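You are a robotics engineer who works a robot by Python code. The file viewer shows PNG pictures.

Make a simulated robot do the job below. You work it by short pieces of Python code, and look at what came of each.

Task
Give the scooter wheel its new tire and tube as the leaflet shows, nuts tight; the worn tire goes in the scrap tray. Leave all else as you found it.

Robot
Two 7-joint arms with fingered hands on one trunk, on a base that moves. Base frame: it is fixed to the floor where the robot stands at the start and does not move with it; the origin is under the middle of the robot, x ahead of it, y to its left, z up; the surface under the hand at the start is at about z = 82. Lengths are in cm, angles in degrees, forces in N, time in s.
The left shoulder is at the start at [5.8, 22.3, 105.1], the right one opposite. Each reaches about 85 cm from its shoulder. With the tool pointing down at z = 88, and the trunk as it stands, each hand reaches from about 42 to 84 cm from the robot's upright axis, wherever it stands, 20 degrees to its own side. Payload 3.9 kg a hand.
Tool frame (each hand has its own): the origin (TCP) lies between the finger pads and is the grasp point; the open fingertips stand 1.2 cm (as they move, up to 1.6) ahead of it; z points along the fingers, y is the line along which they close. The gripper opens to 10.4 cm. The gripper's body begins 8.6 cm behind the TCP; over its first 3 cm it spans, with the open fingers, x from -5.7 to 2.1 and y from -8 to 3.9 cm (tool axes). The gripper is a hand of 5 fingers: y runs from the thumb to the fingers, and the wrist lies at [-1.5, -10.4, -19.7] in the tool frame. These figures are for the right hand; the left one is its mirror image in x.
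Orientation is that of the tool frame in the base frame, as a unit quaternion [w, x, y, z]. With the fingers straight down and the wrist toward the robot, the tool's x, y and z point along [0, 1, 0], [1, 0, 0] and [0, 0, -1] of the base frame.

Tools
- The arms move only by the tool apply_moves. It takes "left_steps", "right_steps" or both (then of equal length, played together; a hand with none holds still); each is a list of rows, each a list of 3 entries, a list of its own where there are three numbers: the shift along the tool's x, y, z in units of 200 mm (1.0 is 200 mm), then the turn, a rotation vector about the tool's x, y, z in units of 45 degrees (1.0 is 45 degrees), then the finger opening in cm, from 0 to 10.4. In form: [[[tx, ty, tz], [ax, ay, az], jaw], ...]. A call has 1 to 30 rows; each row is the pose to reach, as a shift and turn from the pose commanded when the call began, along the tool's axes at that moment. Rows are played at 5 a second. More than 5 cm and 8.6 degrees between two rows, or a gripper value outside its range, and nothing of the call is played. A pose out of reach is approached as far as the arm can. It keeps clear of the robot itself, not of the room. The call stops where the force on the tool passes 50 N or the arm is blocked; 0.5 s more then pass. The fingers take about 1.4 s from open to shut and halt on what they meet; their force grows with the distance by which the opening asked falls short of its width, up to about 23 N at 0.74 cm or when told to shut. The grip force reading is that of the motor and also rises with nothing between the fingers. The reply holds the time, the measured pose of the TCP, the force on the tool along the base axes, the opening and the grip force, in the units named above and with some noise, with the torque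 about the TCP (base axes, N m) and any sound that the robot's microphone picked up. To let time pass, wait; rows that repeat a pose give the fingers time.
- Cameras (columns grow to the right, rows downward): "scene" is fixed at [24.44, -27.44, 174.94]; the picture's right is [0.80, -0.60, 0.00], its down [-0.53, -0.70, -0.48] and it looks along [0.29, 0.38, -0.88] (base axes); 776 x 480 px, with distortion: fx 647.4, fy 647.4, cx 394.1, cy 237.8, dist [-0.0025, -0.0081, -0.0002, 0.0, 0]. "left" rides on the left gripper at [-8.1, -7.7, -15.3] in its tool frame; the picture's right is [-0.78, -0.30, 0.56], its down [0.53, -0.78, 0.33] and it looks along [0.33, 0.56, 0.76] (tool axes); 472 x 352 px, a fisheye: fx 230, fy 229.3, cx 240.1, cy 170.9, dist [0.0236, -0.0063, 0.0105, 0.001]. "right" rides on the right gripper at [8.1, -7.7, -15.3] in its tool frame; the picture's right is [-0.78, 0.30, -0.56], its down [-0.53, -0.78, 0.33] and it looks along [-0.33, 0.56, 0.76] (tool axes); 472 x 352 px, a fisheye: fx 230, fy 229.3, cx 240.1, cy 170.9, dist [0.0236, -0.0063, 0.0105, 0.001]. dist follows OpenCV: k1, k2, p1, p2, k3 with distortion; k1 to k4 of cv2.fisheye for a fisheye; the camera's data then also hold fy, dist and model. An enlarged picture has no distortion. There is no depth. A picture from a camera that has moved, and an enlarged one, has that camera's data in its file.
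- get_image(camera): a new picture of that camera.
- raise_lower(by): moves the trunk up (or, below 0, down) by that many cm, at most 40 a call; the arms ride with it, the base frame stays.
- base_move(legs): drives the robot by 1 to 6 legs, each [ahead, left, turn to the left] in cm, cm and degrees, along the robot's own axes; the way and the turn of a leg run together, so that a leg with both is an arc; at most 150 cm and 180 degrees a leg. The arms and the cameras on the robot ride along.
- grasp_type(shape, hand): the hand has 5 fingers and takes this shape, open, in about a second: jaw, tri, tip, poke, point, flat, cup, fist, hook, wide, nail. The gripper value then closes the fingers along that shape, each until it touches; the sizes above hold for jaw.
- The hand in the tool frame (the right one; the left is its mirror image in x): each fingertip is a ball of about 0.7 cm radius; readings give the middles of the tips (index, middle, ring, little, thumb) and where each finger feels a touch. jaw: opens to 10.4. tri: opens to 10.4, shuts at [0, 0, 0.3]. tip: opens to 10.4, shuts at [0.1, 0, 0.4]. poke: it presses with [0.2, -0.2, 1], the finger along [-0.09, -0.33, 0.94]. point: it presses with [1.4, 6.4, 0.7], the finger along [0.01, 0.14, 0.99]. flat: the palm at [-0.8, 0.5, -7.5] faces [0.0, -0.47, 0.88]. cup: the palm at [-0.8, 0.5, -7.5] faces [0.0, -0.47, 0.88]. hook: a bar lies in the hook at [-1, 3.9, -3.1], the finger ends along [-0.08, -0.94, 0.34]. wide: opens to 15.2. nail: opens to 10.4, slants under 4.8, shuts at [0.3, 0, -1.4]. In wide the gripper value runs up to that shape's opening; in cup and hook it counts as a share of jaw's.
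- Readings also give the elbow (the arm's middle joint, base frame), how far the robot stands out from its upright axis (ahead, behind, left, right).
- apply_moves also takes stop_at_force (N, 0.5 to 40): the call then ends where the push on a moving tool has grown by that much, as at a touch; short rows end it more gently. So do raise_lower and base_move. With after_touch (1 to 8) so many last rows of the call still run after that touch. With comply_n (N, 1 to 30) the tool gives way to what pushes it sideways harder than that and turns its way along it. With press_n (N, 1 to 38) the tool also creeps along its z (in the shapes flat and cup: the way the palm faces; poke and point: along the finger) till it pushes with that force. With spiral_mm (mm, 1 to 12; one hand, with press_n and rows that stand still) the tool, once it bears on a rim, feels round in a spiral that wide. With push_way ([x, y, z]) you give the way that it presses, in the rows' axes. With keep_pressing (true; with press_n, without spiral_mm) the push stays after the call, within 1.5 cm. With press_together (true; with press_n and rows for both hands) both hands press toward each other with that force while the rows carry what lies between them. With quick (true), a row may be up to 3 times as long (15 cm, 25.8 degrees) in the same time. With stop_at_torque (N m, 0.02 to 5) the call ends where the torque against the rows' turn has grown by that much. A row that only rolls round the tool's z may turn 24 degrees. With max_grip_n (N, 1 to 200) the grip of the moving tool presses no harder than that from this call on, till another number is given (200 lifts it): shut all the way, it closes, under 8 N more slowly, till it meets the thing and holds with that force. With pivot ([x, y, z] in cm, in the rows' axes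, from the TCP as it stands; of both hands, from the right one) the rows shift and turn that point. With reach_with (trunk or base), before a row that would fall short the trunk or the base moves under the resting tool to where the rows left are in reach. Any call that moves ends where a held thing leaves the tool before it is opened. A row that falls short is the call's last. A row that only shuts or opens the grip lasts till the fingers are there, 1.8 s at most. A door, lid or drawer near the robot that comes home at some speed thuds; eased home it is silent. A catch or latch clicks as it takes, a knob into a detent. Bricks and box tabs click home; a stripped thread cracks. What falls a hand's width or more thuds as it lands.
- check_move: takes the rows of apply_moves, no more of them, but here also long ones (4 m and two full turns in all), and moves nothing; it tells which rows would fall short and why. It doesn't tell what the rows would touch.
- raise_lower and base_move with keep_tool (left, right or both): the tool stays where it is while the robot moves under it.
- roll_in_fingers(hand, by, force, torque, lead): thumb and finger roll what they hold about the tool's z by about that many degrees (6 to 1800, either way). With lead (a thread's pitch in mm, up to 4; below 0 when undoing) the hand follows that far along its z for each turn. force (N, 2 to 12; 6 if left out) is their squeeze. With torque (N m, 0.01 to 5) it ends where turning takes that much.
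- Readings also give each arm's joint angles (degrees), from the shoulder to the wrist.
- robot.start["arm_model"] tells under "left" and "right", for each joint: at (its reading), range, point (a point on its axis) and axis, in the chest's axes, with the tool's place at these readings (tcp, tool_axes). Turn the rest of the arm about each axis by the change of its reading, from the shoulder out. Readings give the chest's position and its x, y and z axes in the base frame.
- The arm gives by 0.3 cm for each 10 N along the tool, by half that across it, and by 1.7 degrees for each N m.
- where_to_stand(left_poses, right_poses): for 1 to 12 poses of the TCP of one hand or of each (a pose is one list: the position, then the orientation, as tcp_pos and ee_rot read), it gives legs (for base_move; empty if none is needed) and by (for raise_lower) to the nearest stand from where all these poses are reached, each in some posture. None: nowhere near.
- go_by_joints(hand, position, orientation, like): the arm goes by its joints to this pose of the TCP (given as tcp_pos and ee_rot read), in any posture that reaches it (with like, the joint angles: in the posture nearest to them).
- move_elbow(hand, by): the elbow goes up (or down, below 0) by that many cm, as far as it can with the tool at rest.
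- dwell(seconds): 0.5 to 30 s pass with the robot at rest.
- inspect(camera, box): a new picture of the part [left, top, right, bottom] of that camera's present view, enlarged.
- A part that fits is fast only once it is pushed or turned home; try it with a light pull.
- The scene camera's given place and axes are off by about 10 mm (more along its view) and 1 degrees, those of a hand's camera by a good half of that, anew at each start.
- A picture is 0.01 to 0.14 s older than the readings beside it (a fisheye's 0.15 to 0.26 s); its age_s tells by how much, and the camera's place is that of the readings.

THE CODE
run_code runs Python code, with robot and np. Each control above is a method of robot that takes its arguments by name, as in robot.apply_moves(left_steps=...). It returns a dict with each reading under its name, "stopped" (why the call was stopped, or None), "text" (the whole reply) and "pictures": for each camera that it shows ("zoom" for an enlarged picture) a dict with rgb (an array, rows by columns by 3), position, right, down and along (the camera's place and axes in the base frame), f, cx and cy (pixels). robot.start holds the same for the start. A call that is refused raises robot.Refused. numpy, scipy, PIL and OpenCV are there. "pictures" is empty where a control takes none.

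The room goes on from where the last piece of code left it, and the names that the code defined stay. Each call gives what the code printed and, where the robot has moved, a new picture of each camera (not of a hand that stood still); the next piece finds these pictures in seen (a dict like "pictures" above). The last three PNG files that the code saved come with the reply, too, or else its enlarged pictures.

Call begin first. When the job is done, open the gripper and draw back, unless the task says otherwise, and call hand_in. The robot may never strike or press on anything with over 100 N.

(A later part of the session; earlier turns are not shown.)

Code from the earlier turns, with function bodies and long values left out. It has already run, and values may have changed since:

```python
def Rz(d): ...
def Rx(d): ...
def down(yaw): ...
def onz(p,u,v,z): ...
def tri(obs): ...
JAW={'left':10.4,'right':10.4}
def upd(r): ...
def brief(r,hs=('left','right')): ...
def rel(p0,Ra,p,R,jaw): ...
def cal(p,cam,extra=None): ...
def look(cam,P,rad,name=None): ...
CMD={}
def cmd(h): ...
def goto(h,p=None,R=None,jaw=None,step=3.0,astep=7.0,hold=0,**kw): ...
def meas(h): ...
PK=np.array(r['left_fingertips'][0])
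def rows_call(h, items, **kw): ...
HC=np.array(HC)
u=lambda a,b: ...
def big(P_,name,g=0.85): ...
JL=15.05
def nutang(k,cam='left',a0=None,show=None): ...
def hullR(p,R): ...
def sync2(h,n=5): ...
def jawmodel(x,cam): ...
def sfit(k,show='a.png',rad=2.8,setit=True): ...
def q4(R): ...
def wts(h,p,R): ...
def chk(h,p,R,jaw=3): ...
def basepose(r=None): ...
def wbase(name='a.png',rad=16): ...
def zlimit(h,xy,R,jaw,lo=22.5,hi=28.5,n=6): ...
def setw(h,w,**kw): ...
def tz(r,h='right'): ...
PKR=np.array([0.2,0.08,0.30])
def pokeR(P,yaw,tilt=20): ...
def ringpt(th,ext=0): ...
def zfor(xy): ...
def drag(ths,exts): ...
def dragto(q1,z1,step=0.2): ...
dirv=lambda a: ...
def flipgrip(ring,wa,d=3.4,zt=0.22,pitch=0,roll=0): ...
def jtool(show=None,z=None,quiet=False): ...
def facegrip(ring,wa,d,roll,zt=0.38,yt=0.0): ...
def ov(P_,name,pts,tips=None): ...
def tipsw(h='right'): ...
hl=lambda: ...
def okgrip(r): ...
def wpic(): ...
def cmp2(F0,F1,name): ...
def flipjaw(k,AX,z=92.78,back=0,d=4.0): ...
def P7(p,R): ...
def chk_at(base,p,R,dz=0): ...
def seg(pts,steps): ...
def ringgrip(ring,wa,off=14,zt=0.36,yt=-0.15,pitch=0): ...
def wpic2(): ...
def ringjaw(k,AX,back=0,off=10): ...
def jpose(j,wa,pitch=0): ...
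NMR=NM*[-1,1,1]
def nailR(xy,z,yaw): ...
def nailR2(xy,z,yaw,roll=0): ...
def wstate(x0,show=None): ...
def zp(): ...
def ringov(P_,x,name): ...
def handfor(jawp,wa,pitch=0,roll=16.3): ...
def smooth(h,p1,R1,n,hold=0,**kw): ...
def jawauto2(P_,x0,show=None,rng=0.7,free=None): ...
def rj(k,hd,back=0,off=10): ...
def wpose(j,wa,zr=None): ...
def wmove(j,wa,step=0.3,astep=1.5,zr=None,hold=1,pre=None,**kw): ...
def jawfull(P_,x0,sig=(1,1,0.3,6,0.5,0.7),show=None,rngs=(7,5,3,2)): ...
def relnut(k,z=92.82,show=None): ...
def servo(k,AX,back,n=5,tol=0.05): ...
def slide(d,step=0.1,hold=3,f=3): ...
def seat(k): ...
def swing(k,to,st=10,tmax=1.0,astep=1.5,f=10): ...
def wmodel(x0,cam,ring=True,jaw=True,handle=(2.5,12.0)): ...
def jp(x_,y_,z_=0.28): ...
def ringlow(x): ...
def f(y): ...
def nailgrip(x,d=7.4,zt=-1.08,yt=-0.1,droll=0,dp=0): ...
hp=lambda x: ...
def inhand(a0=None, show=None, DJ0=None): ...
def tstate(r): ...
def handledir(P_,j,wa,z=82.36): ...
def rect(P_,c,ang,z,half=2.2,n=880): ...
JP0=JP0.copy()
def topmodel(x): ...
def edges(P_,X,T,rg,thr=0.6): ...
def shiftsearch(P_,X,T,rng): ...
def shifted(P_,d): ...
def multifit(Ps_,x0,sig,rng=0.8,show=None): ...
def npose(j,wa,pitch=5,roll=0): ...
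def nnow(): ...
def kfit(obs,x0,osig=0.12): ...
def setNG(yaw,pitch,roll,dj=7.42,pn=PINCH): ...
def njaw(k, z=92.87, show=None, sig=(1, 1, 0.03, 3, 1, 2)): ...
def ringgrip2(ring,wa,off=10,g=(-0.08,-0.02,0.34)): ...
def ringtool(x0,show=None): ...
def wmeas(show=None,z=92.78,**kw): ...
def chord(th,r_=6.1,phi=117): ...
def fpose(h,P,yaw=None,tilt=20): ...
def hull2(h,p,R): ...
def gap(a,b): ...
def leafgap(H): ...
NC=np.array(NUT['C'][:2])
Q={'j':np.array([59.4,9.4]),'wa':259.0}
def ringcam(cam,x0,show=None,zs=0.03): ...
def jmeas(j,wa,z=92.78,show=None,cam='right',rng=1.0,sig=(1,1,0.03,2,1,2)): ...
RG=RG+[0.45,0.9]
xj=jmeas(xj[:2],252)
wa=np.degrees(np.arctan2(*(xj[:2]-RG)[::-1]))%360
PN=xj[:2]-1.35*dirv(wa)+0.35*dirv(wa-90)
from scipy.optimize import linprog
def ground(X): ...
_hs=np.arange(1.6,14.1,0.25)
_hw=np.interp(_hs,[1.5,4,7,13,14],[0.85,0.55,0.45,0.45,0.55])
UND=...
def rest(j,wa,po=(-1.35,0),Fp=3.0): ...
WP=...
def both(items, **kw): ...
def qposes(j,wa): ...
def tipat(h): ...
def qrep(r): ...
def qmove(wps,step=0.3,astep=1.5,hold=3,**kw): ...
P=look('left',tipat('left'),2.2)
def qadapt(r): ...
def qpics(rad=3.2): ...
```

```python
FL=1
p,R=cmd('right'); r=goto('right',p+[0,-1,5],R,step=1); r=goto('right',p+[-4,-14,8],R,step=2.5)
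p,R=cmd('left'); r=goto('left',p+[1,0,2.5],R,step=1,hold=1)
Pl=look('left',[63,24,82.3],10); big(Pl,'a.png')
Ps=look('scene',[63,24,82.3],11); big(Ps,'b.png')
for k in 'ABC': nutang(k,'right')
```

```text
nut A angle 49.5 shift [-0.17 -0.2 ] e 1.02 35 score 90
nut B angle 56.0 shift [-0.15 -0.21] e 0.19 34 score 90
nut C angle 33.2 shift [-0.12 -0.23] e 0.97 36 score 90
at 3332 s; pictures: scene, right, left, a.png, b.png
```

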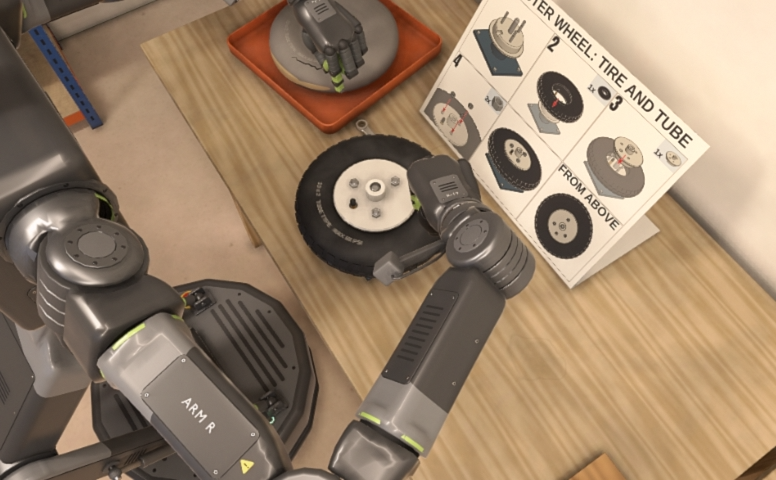

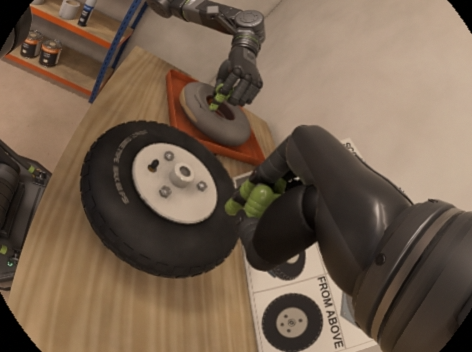

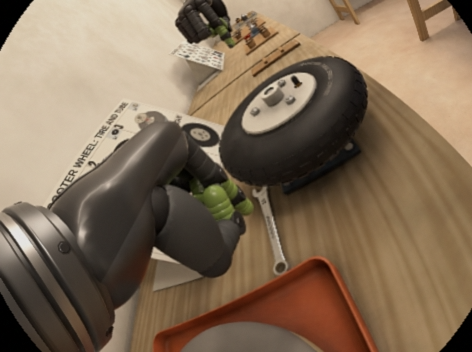

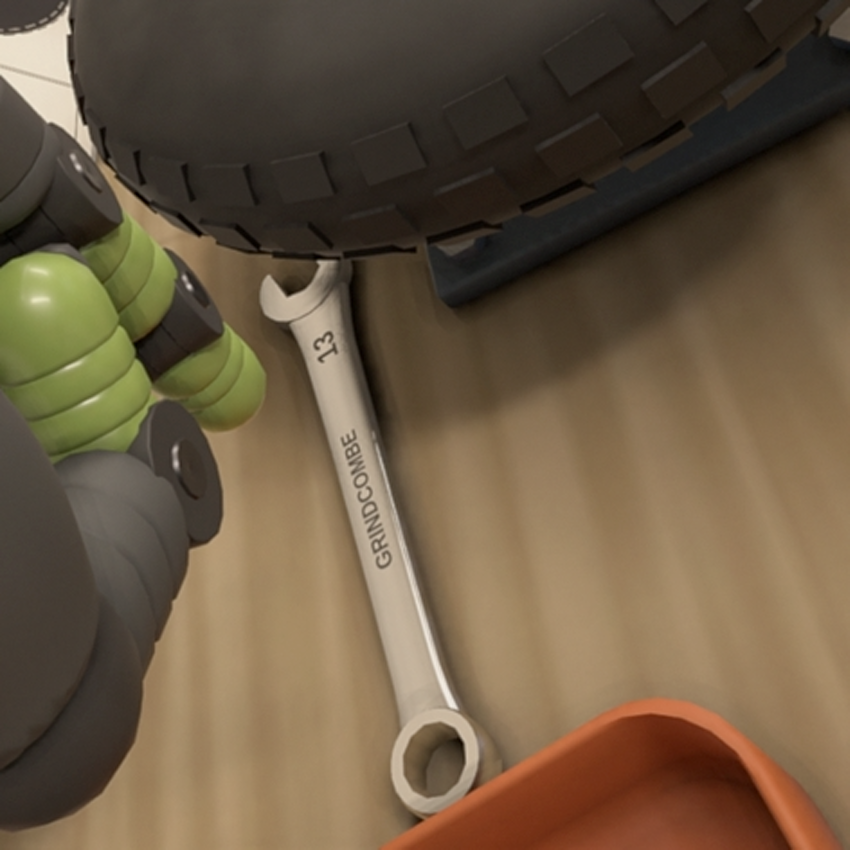

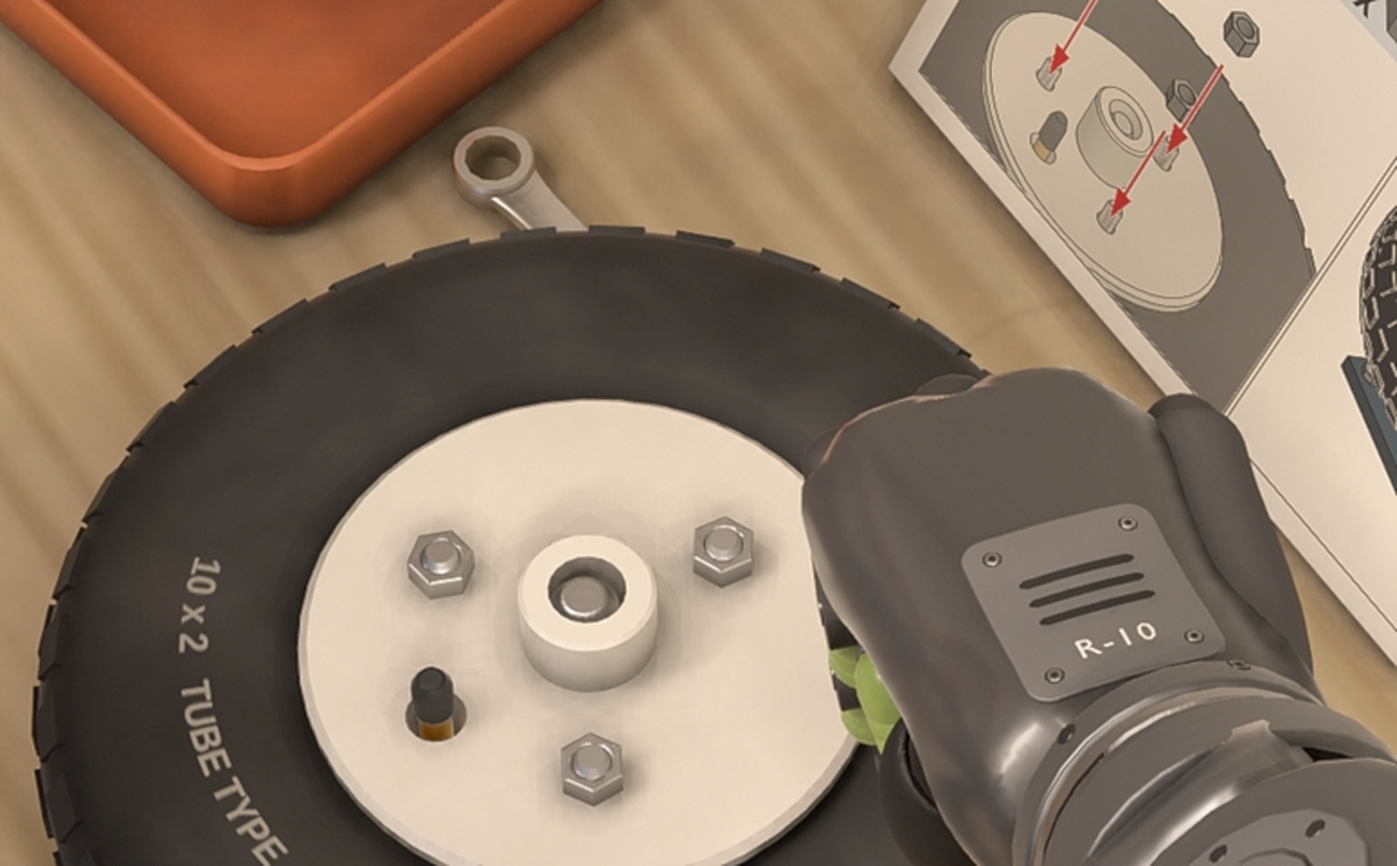

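```python
rg,e=tri([(Pl,*u(434,760)),(Ps,*u(493,157))]); print('ring',rg,e)
rg=onz(Ps,*u(493,157),82.88); jw=onz(Pl,*u(298,272),82.56); print(rg,jw,np.linalg.norm(rg-jw),np.degrees(np.arctan2(*(jw-rg)[:2][::-1])))
tc,e=tri([(Pl,*u(665,706)),(Ps,*u(262,162))]); print('tray corner top',tc,e)
print('tray edges',onz(Ps,*u(560,0),tc[2]),onz(Ps,*u(20,0),tc[2]))
print('plate corner',onz(Pl,*u(452,292),82.8),onz(Pl,*u(850,100),82.8))
Pf=cal(robot.get_image(camera='scene')['pictures']['scene'],'scene')
print('tray',[np.round(onz(Pf,*q,tc[2]),1) for q in ((328,124),(441,40),(229,38))],'leaflet BL',onz(Pf,419,112,82))
```

```text
ring [63.882 33.771 83.029] [0.1, 0.1]
[63.841 33.839 82.88 ] [64.8   18.381 82.56 ] 15.490752408672632 -86.4509761747207
tray corner top [58.308 35.753 85.249] [0.21, 0.21]
tray edges [67.224 35.331 85.249] [56.111 43.903 85.249]
plate corner [60.433 22.556 82.8  ] [50.095 23.759 82.8  ]
tray [array([58.2, 35.8, 85.2]), array([86.5, 39.2, 85.2]), array([54.9, 64.2, 85.2])] leaflet BL [74.143 30.199 82.   ]
at 3332 s; pictures: none, as the robot has not moved
```

```python
oc=onz(Pf,333,36,88.5); print('old tire',oc,onz(Pf,333,92,86),onz(Pf,270,40,86), 'leaflet corner',onz(Ps,*u(890,65),82.2))
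def envgap(H):
    r_=np.linalg.norm(H[:,:2]-HC[:2],axis=1); g1=np.hypot(np.maximum(r_-8.8,0),H[:,2]-88.45)-3.9
    ro=np.linalg.norm(H[:,:2]-oc[:2],axis=1); g2=np.hypot(np.maximum(ro-8.6,0),H[:,2]-86.0)-3.9
    yt=35.4+(H[:,0]-58)*0.11; g3=np.where(H[:,0]>56.5,np.hypot(np.maximum(yt-H[:,1],0),np.maximum(H[:,2]-85.3,0)),99)
    return 'wheel %.1f old %.1f tray %.1f leaf %.1f'%(g1.min(),g2.min(),g3.min(),leafgap(H))
for yw,tl in ((-90,5),(-70,5),(-50,5),(-70,12)):
    for q in ((63.85,33.8),(70,34.0)):
        a=fpose('left',[*q,83.1],yw,tl); print(yw,tl,q,chk('left',*a,0)[:10],envgap(hull2('left',*a)))
def nailL(xy,z,yaw,roll=-1.5):
    R_=down(yaw)@Rx(roll); return np.array([xy[0],xy[1],z])-R_@(NMR*[-1,1,1]),R_
a=nailL((67.55,27.0),82.7,-18); H=(hullR(np.zeros(3),np.eye(3))*[-1,1,1])@a[1].T+a[0]; print(chk('left',*a,2.5),envgap(H[64:]))
```

```text
old tire [69.2   49.613 88.5  ] [62.669 40.645 86.   ] [60.529 58.237 86.   ] leaflet corner [74.31  30.316 82.2  ]
-90 5 (63.85, 33.8) OK wheel 4.1 old -0.9 tray 2.2 leaf 7.4
-90 5 (70, 34.0) OK wheel 7.9 old -1.1 tray 2.7 leaf 1.2
-70 5 (63.85, 33.8) OK wheel 4.3 old -1.9 tray 2.1 leaf 6.6
-70 5 (70, 34.0) OK wheel 8.5 old -1.5 tray 2.6 leaf 0.5
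-50 5 (63.85, 33.8) OK wheel 5.1 old -1.9 tray 2.0 leaf 9.7
-50 5 (70, 34.0) OK wheel 9.6 old -1.9 tray 2.5 leaf 3.6
-70 12 (63.85, 33.8) OK wheel 4.8 old -2.6 tray 2.0 leaf 9.0
-70 12 (70, 34.0) OK wheel 8.8 old -2.3 tray 2.0 leaf 2.9
OK wheel 1.0 old 3.9 tray 2.5 leaf 2.0
at 3332 s; pictures: scene
```

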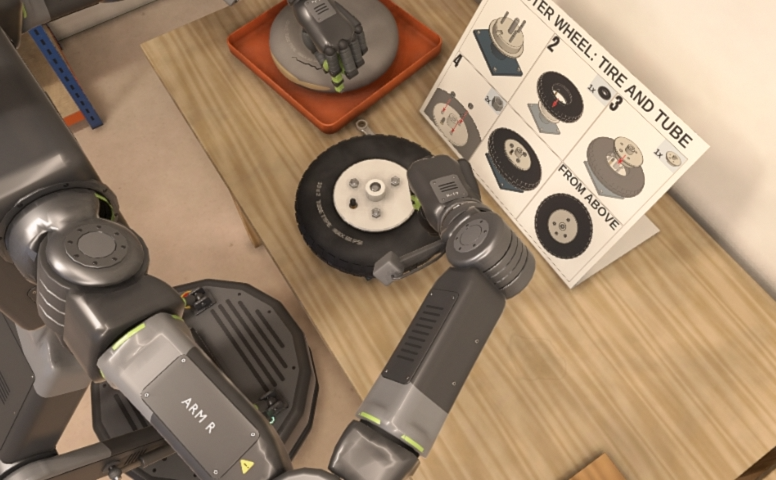

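```python
def envmin(H):
    r_=np.linalg.norm(H[:,:2]-HC[:2],axis=1); g1=np.minimum(np.hypot(np.maximum(r_-8.8,0),np.maximum(H[:,2]-88.45,np.where(r_>8.8,88.45-H[:,2],0)))-3.9,np.hypot(np.maximum(r_-4.5,0),np.maximum(H[:,2]-94.3,0)))
    ro=np.linalg.norm(H[:,:2]-oc[:2],axis=1); g2=np.hypot(np.maximum(ro-8.2,0),H[:,2]-86.0)-3.9
    yt=35.4+(H[:,0]-58)*0.11; g3=np.where(H[:,0]>56.5,np.hypot(np.maximum(yt-H[:,1],0),np.maximum(H[:,2]-85.3,0)),99)
    return min(g1.min(),g2.min(),g3.min(),(leafgap(H)+1)*0.85)
res=[]
for h in ('left','right'):
    for yw in range(-140,150,10):
        for tl in (-10,0,10,20):
            g=min(envmin(hull2(h,*fpose(h,[*q,83.1],yw,tl))) for q in ((63.85,33.8),(67,33.5),(70,33.5)))
            res.append((round(g,2),h,yw,tl))
res.sort(reverse=True); print(res[:25])
```

```text
[(np.float64(1.86), 'right', -20, -10), (np.float64(1.46), 'right', -30, -10), (np.float64(1.44), 'right', -10, -10), (np.float64(1.43), 'right', -90, -10), (np.float64(1.36), 'right', 70, 10), (np.float64(1.36), 'right', 60, 10), (np.float64(1.36), 'right', -20, 0), (np.float64(1.28), 'right', 80, 10), (np.float64(1.23), 'right', 50, 10), (np.float64(1.23), 'right', 0, -10), (np.float64(1.21), 'left', -90, -10), (np.float64(1.2), 'left', -100, -10), (np.float64(1.19), 'right', -10, 0), (np.float64(1.18), 'right', -40, -10), (np.float64(1.17), 'left', -140, -10), (np.float64(1.16), 'right', 90, 10), (np.float64(1.16), 'right', -10, 10), (np.float64(1.13), 'right', 10, -10), (np.float64(1.13), 'right', -100, -10), (np.float64(1.08), 'left', -130, -10), (np.float64(1.07), 'right', -10, 20), (np.float64(1.03), 'left', -110, -10), (np.float64(1.02), 'right', -50, -10), (np.float64(0.99), 'left', -120, -10), (np.float64(0.94), 'right', -20, 10)]
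at 3332 s; pictures: none, as the robot has not moved
```

```python
r=goto('left',*fpose('left',[47,46,104],-60,10),step=2.5,astep=6); print(r['stopped'])
a=fpose('right',[63.85,33.8,85.6],65,10); print(chk('right',*a,0),chk('right',*fpose('right',[70,33.5,83.1],65,10),0))
r=goto('right',a[0]+[0,0,13],a[1],step=2.5,astep=6); print(r['stopped'])
r=goto('right',*a,step=0.6,hold=2,stop_at_force=4); brief(r,['right']); print(r['right_elbow'])
x=ringcam('right',[63.85,33.8,82.44,0,0,273.6],'a.png')
Pl=look('left',[63,32,87],11); big(Pl,'b.png')
```

```text
None
OK OK
None
right pos [64.01 33.56 85.85] z [ 0.077  0.154 -0.985] yaw 64.9 F [-0.2, 0.7, -0.1] T [0.0, 0.01, 0.02] w 0.01 gf 0.1 J [72.0, 36.2, -82.8, 96.4, 78.0, -39.8, -7.6]
t 3343.4 stopped None []
[42.8, -4.32, 105.97]
ring right [ 63.72  33.67  82.45   0.33   0.91 272.82] e 0.13 36
at 3343 s; pictures: scene, right, left, a.png, b.png
```

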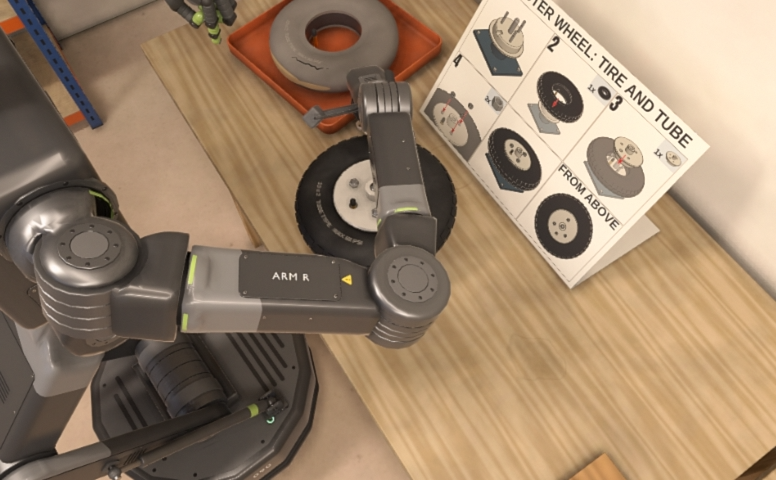

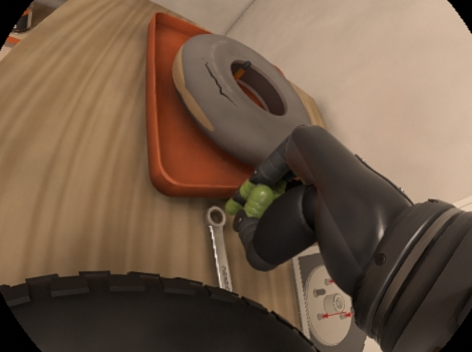

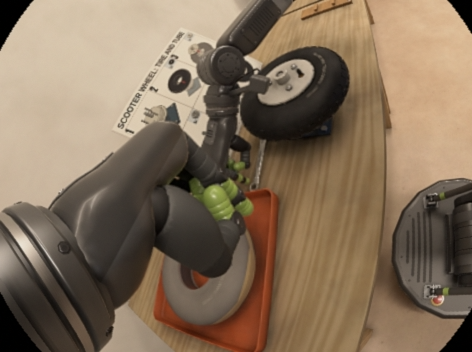

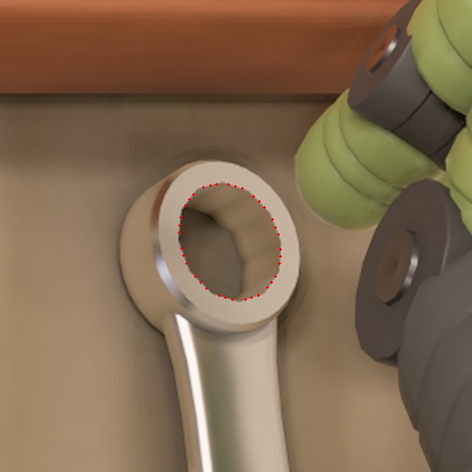

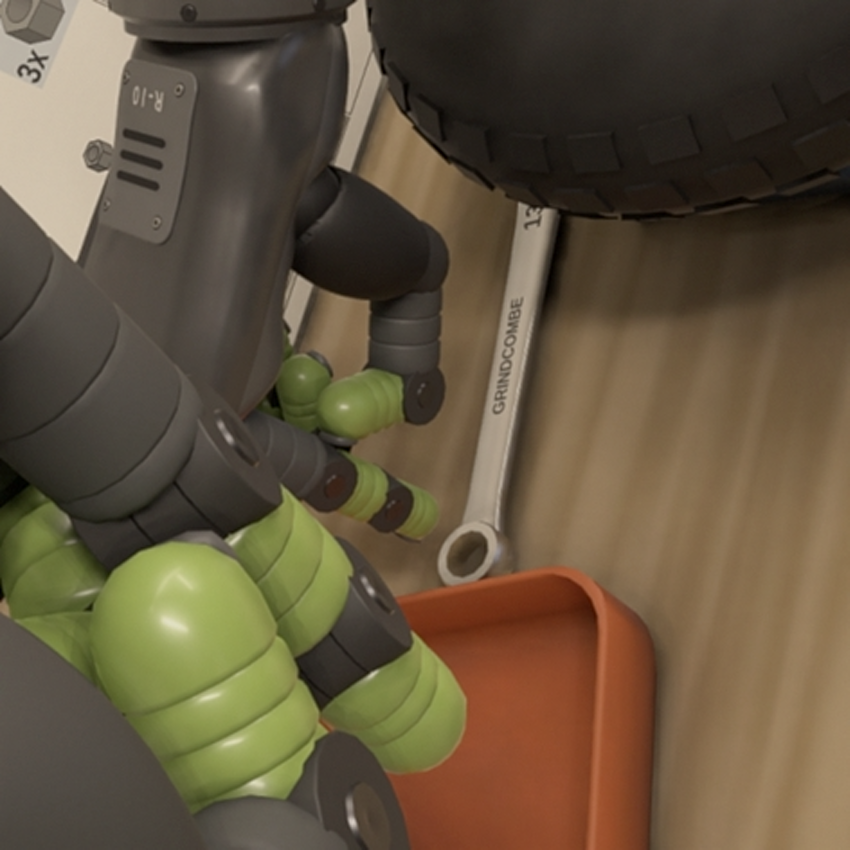

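```python
q0=x[:2]-0.08*dirv(65)
r=goto('right',*fpose('right',[*q0,84.0],65,10),step=0.3,hold=1,stop_at_force=3); print(r['stopped'])
r=goto('right',*fpose('right',[*q0,83.05],65,10),step=0.12,hold=3,stop_at_force=3); print(r.get('right_mean force'),tz(r),r['stopped'])
for q in ((66,33.7),(68,33.9),(69.8,34.1)):
    if r['stopped']: break
    r=goto('right',*fpose('right',[*q,83.05],65,10),step=0.2,hold=2,stop_at_force=4); print(q,r.get('right_mean force'),tz(r),r['stopped'])
Pl=look('left',[66,28,83],10); big(Pl,'b.png')
```

```text
None
[-0.2, 0.17, 0.44] [[0.1, 0.07, 0.53], None, None, None, None] None
(66, 33.7) [0.2, -0.45, 0.05] [[0.16, 0.35, 0.43], None, None, None, None] None
(68, 33.9) [-0.44, 0.09, 0.23] [[0.1, -0.46, 0.43], None, None, None, None] None
(69.8, 34.1) [-0.05, 0.07, 0.55] [[0.15, -0.31, 0.48], None, None, None, None] None
at 3356 s; pictures: scene, right, b.png
```

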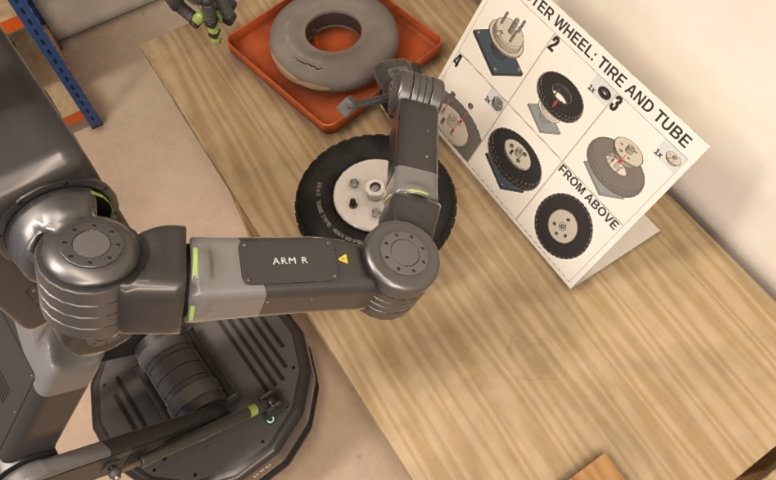

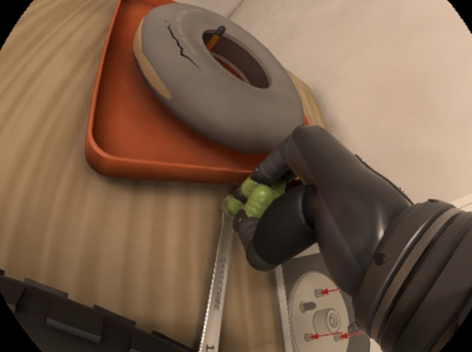

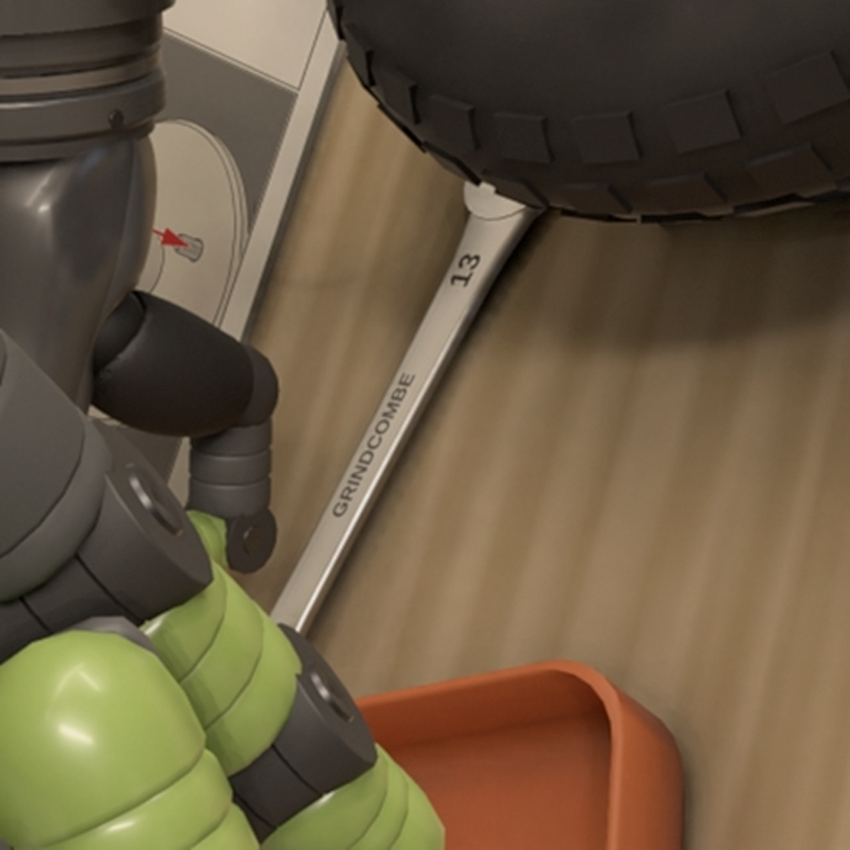

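```python
r=goto('right',*fpose('right',[69.75,34.1,84.2],65,10),step=0.15,hold=1); print(tz(r))
r=goto('right',*fpose('right',[69.0,33.5,87],65,10),step=0.6,hold=1)
x=ringcam('right',[69.75,34.1,82.44,0,0,251],'a.png')
r=goto('right',*fpose('right',[67,32,101],65,10),step=2)
r=goto('right',*fpose('right',[56,-3,102],65,10),step=3.5); print(r['stopped'])
r=upd(robot.grasp_type(shape='nail',hand='left')); JAW['left']=r['left_gripper_width']; sync2('left',3); r=setw('left',2.5,max_grip_n=5); print(r['left_fingertips'])
c=x[:2]+7.65*dirv(x[5]); print(c,np.linalg.norm(c-HC[:2]))
a=nailL(c,82.7,x[5]+90); H=(hullR(np.zeros(3),np.eye(3))*[-1,1,1])@a[1].T+a[0]; print(chk('left',*a,2.5),envgap(H[64:]))
```

```text
None
ring right [ 69.82  34.01  82.52   1.18   1.83 251.4 ] e 0.37 36
None
[[-0.27, 2.04, -1.45], [0.98, -0.36, -4.64], [2.51, -0.68, -5.52], [3.71, -0.76, -6.11], [-0.29, -2.16, -1.5]]
[67.377 26.763] 17.719471811186885
OK wheel 0.7 old 4.1 tray 2.7 leaf 2.1
at 3370 s; pictures: scene, right, left, a.png
```

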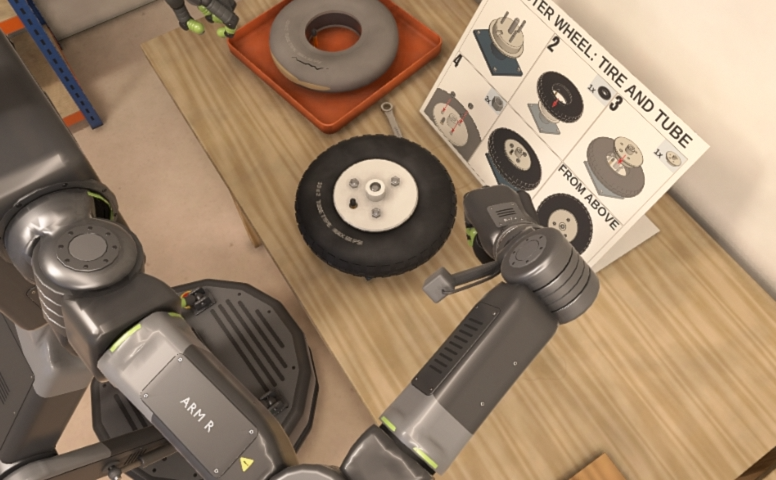

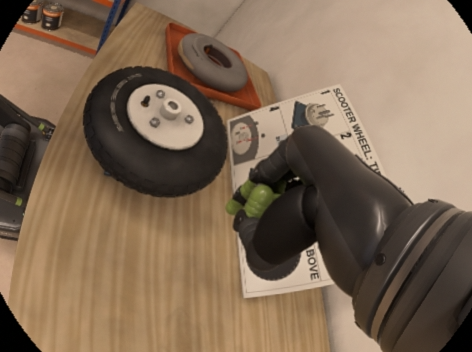

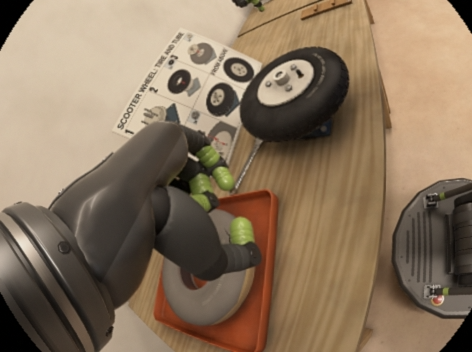

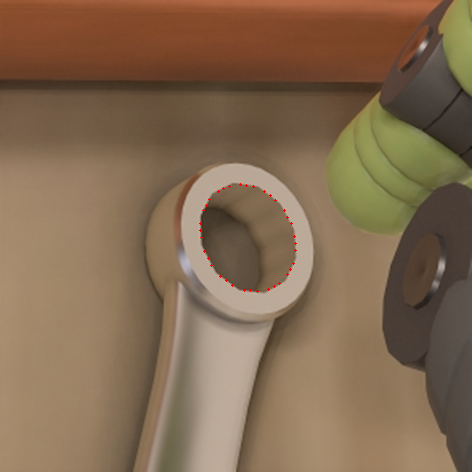

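```python
def hstate(r,h): print(h,'w',r[h+'_gripper_width'],'gf',r[h+'_gripper_force'],tz(r,h),r.get(h+'_mean force'),r['stopped'])
wa=251.4; c=x[:2]+7.9*dirv(wa)
a=nailL(c,104,wa+90); r=goto('left',*a,step=3,astep=6); print(r['stopped'])
r=goto('left',*nailL(c,92,wa+90),step=1.5,stop_at_force=5,hold=1); print(r['stopped']); sync2('left',3)
P=look('left',np.r_[c+3*dirv(wa),82.4],7); ov(P,'a.png',[np.r_[x[:2]+d*dirv(wa),82.56] for d in np.arange(0,16,1.)])
r=goto('left',*nailL(c,85.0,wa+90),step=0.5,stop_at_force=4,hold=2); hstate(r,'left'); print(r['left_elbow'])
p,R=meas('left'); tips=[p+R@np.array(t) for t in np.array(r['left_fingertips'])[[0,4]]]
P=look('left',np.r_[c+2*dirv(wa),82.4],6); ov(P,'b.png',[np.r_[x[:2]+d*dirv(wa),82.56] for d in np.arange(0,16,1.)],tips)
Pr=look('right',[62,24,92],10); big(Pr,'c.png')
```

```text
None
None
left w 2.62 gf 0.1 None [0.15, 0.02, -0.1] None
[46.66, 59.99, 102.84]
at 3382 s; pictures: scene, left, a.png, b.png, c.png
```

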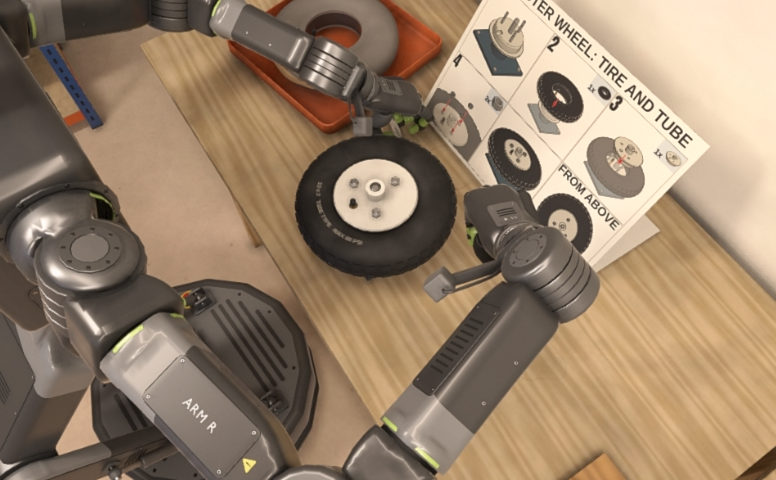

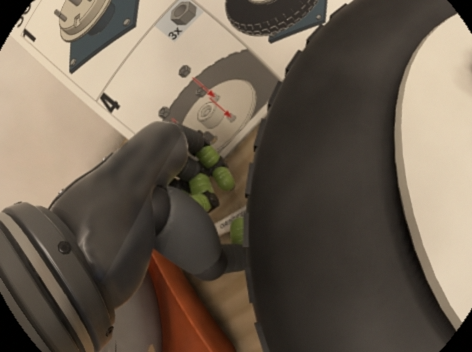

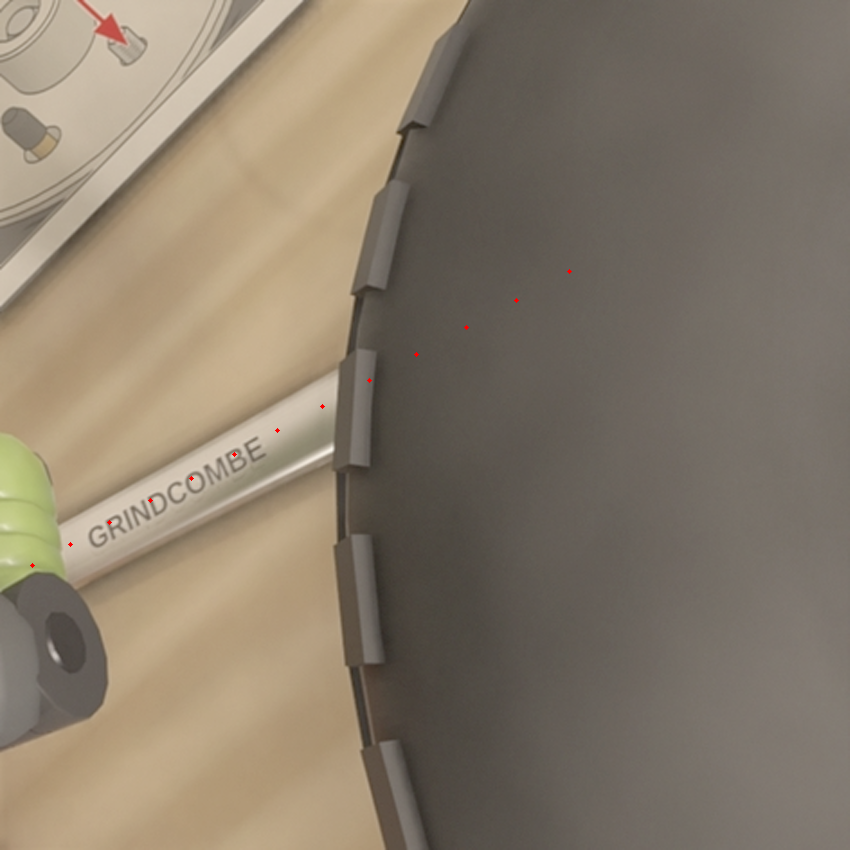

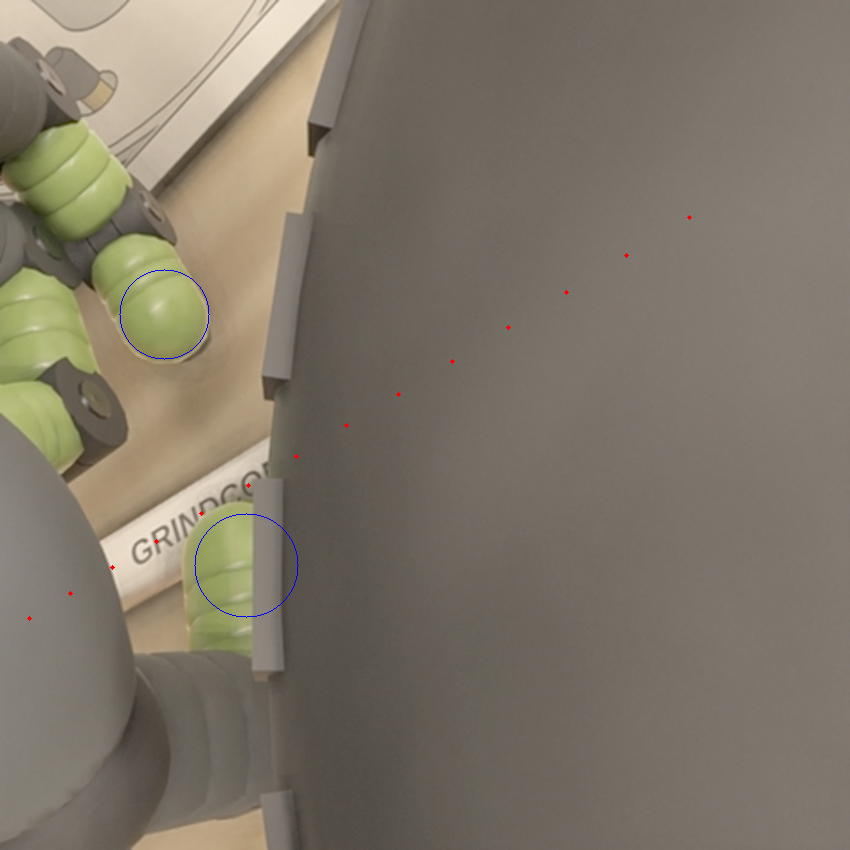

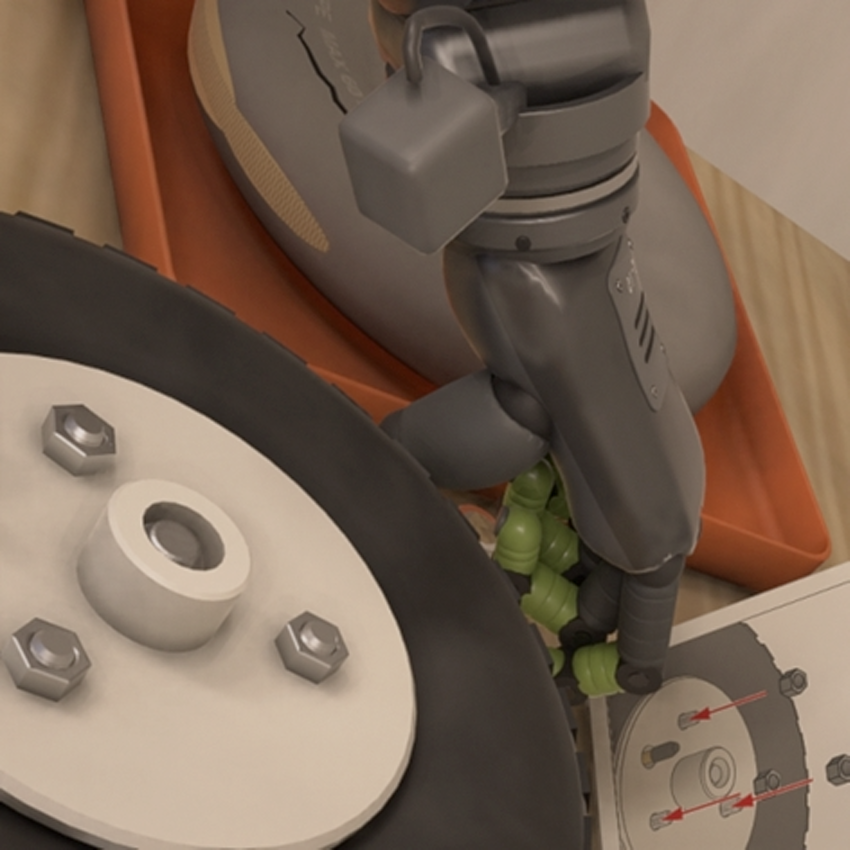

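```python
c=c-0.1*dirv(wa+90)
r=goto('left',*nailL(c,83.15,wa+90),step=0.3,hold=2,stop_at_force=4); hstate(r,'left')
if not r['stopped']:
    p,R=cmd('left'); r=rows_call('left',[(p,R,2.5)]*9,press_n=3); hstate(r,'left'); print(r['left_tcp_pos']); sync2('left',3); p,R=cmd('left')
    r=rows_call('left',[(p,R,0.0)]*8,press_n=3,max_grip_n=5); hstate(r,'left'); sync2('left',3); p,R=cmd('left')
    r=goto('left',p+[0,0,1.3],R,step=0.3,hold=2); hstate(r,'left')
    r=upd(robot.dwell(seconds=2)); hstate(r,'left')
    Ps0=look('scene',[69,32,83.5],4); x1=ringcam('scene',[69.8,34,83.6,10,0,251.4])
    r=upd(robot.dwell(seconds=5)); hstate(r,'left')
    Ps1=look('scene',[69,32,83.5],4); cmp2(Ps0,Ps1,'a.png')
```

```text
left w 2.62 gf 0.0 None [0.01, -0.11, -0.11] None
left w 2.44 gf 0.1 [[-0.66, 1.42, -0.59], None, None, None, [-0.08, -2.13, -0.66]] [-0.12, 0.09, 1.74] None
[67.27, 26.85, 81.33]
left w 0.84 gf 5.2 [[-0.43, 0.71, -1.14], None, None, None, [-0.24, -0.73, -1.27]] [0.24, 0.1, 3.18] None
left w 0.55 gf 4.8 [[-0.33, 0.26, -1.16], None, None, None, [-0.29, -0.89, -0.74]] [0.0, -0.08, -0.85] None
left w 0.55 gf 4.6 [[-0.29, 0.26, -1.25], None, None, None, [-0.38, -0.91, -0.73]] [-0.03, -0.2, -0.64] None
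ring scene [ 70.56  33.87  83.6    3.75   0.6  252.06] e 0.31 12
left w 0.68 gf 4.6 [[-0.3, 0.61, -1.05], None, None, None, [-0.18, -0.83, -0.76]] [0.05, -0.1, -0.73] None
at 3397 s; pictures: scene, left, a.png
```

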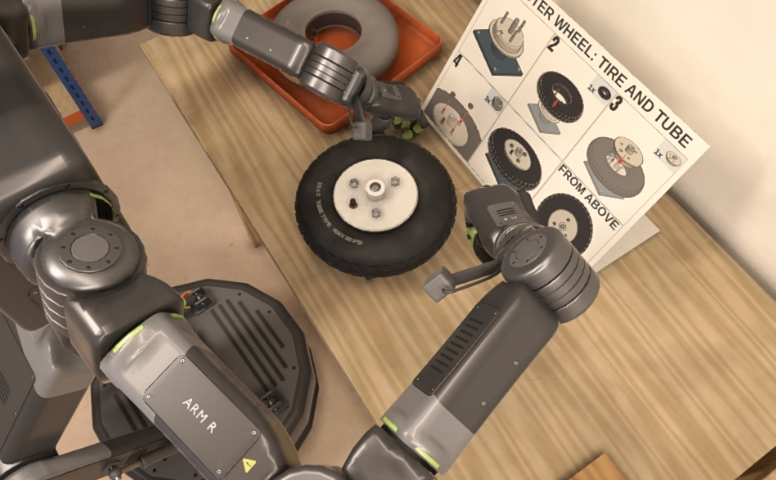

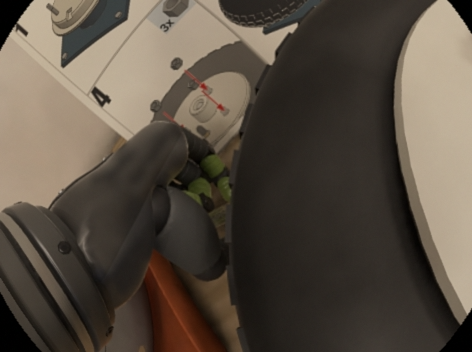

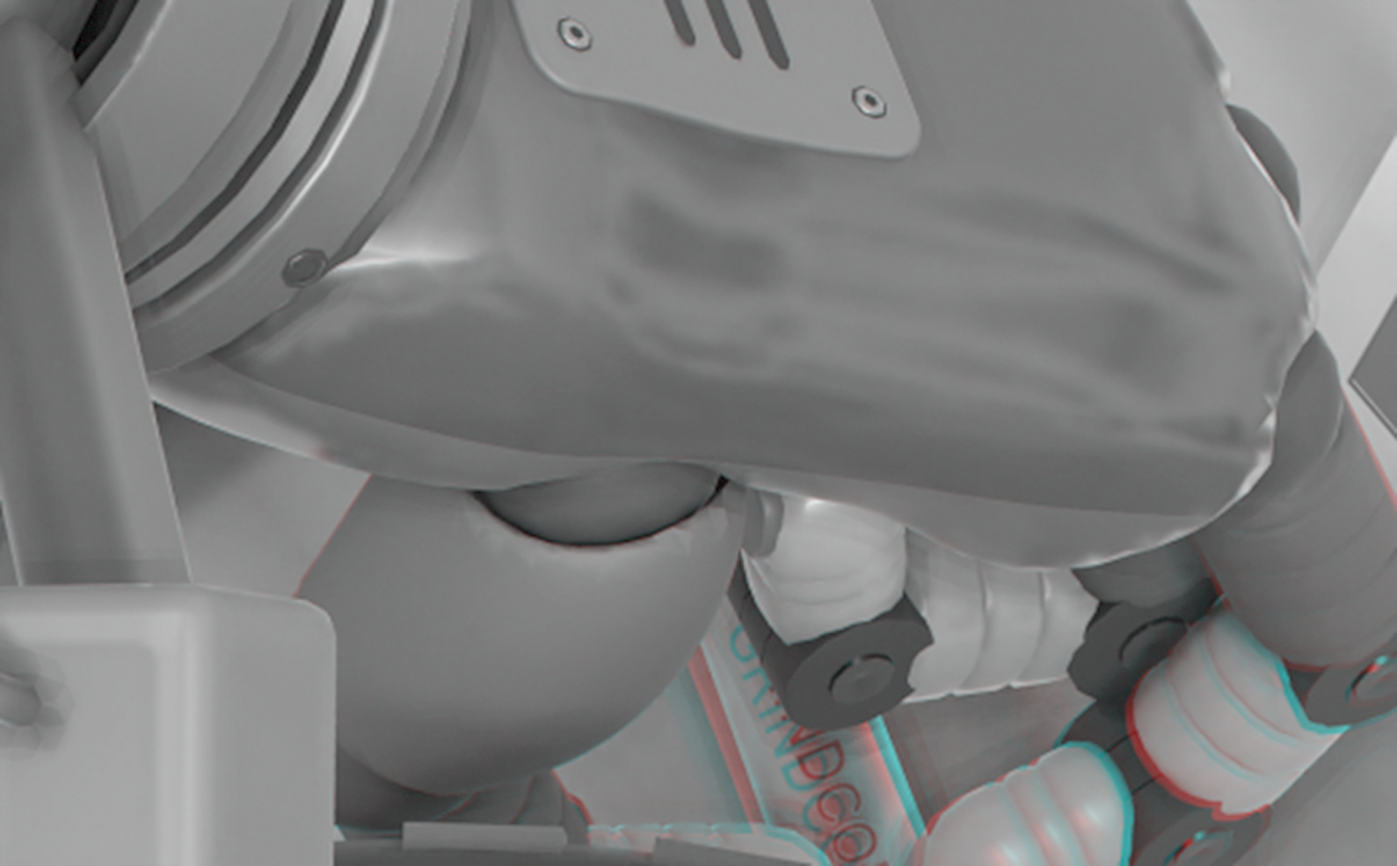

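```python
p,R=cmd('left'); R2=Rz(11)@R
r=smooth('left',p+[1.5,-0.2,1.2],R2,10); hstate(r,'left')
r=smooth('left',p+[2.2,-0.2,6],R2,12,stop_at_force=4); hstate(r,'left')
if not r['stopped'] and r['left_gripper_width']>0.3:
    r=smooth('left',p+[2.0,-0.2,12.3],R2,14,hold=2); hstate(r,'left')
p,R=cmd('left'); print(p)
Pl=look('left',p+R@[-5,0,-1],6); big(Pl,'a.png'); Pr=look('right',p+R@[0,0,-1],9); big(Pr,'b.png')
```

```text
left w 0.68 gf 4.7 [[-0.27, 0.48, -1.12], None, None, None, [-0.18, -0.74, -0.78]] None None
left w 0.68 gf 4.9 [[-0.25, 0.49, -1.08], None, None, None, [-0.18, -0.83, -0.88]] None None
left w 0.57 gf 4.8 [[-0.29, 0.33, -1.05], None, None, None, [0.0, -0.87, -0.66]] [0.22, 0.11, -1.0] None
[69.232 26.634 94.953]
at 3405 s; pictures: scene, left, a.png, b.png
```

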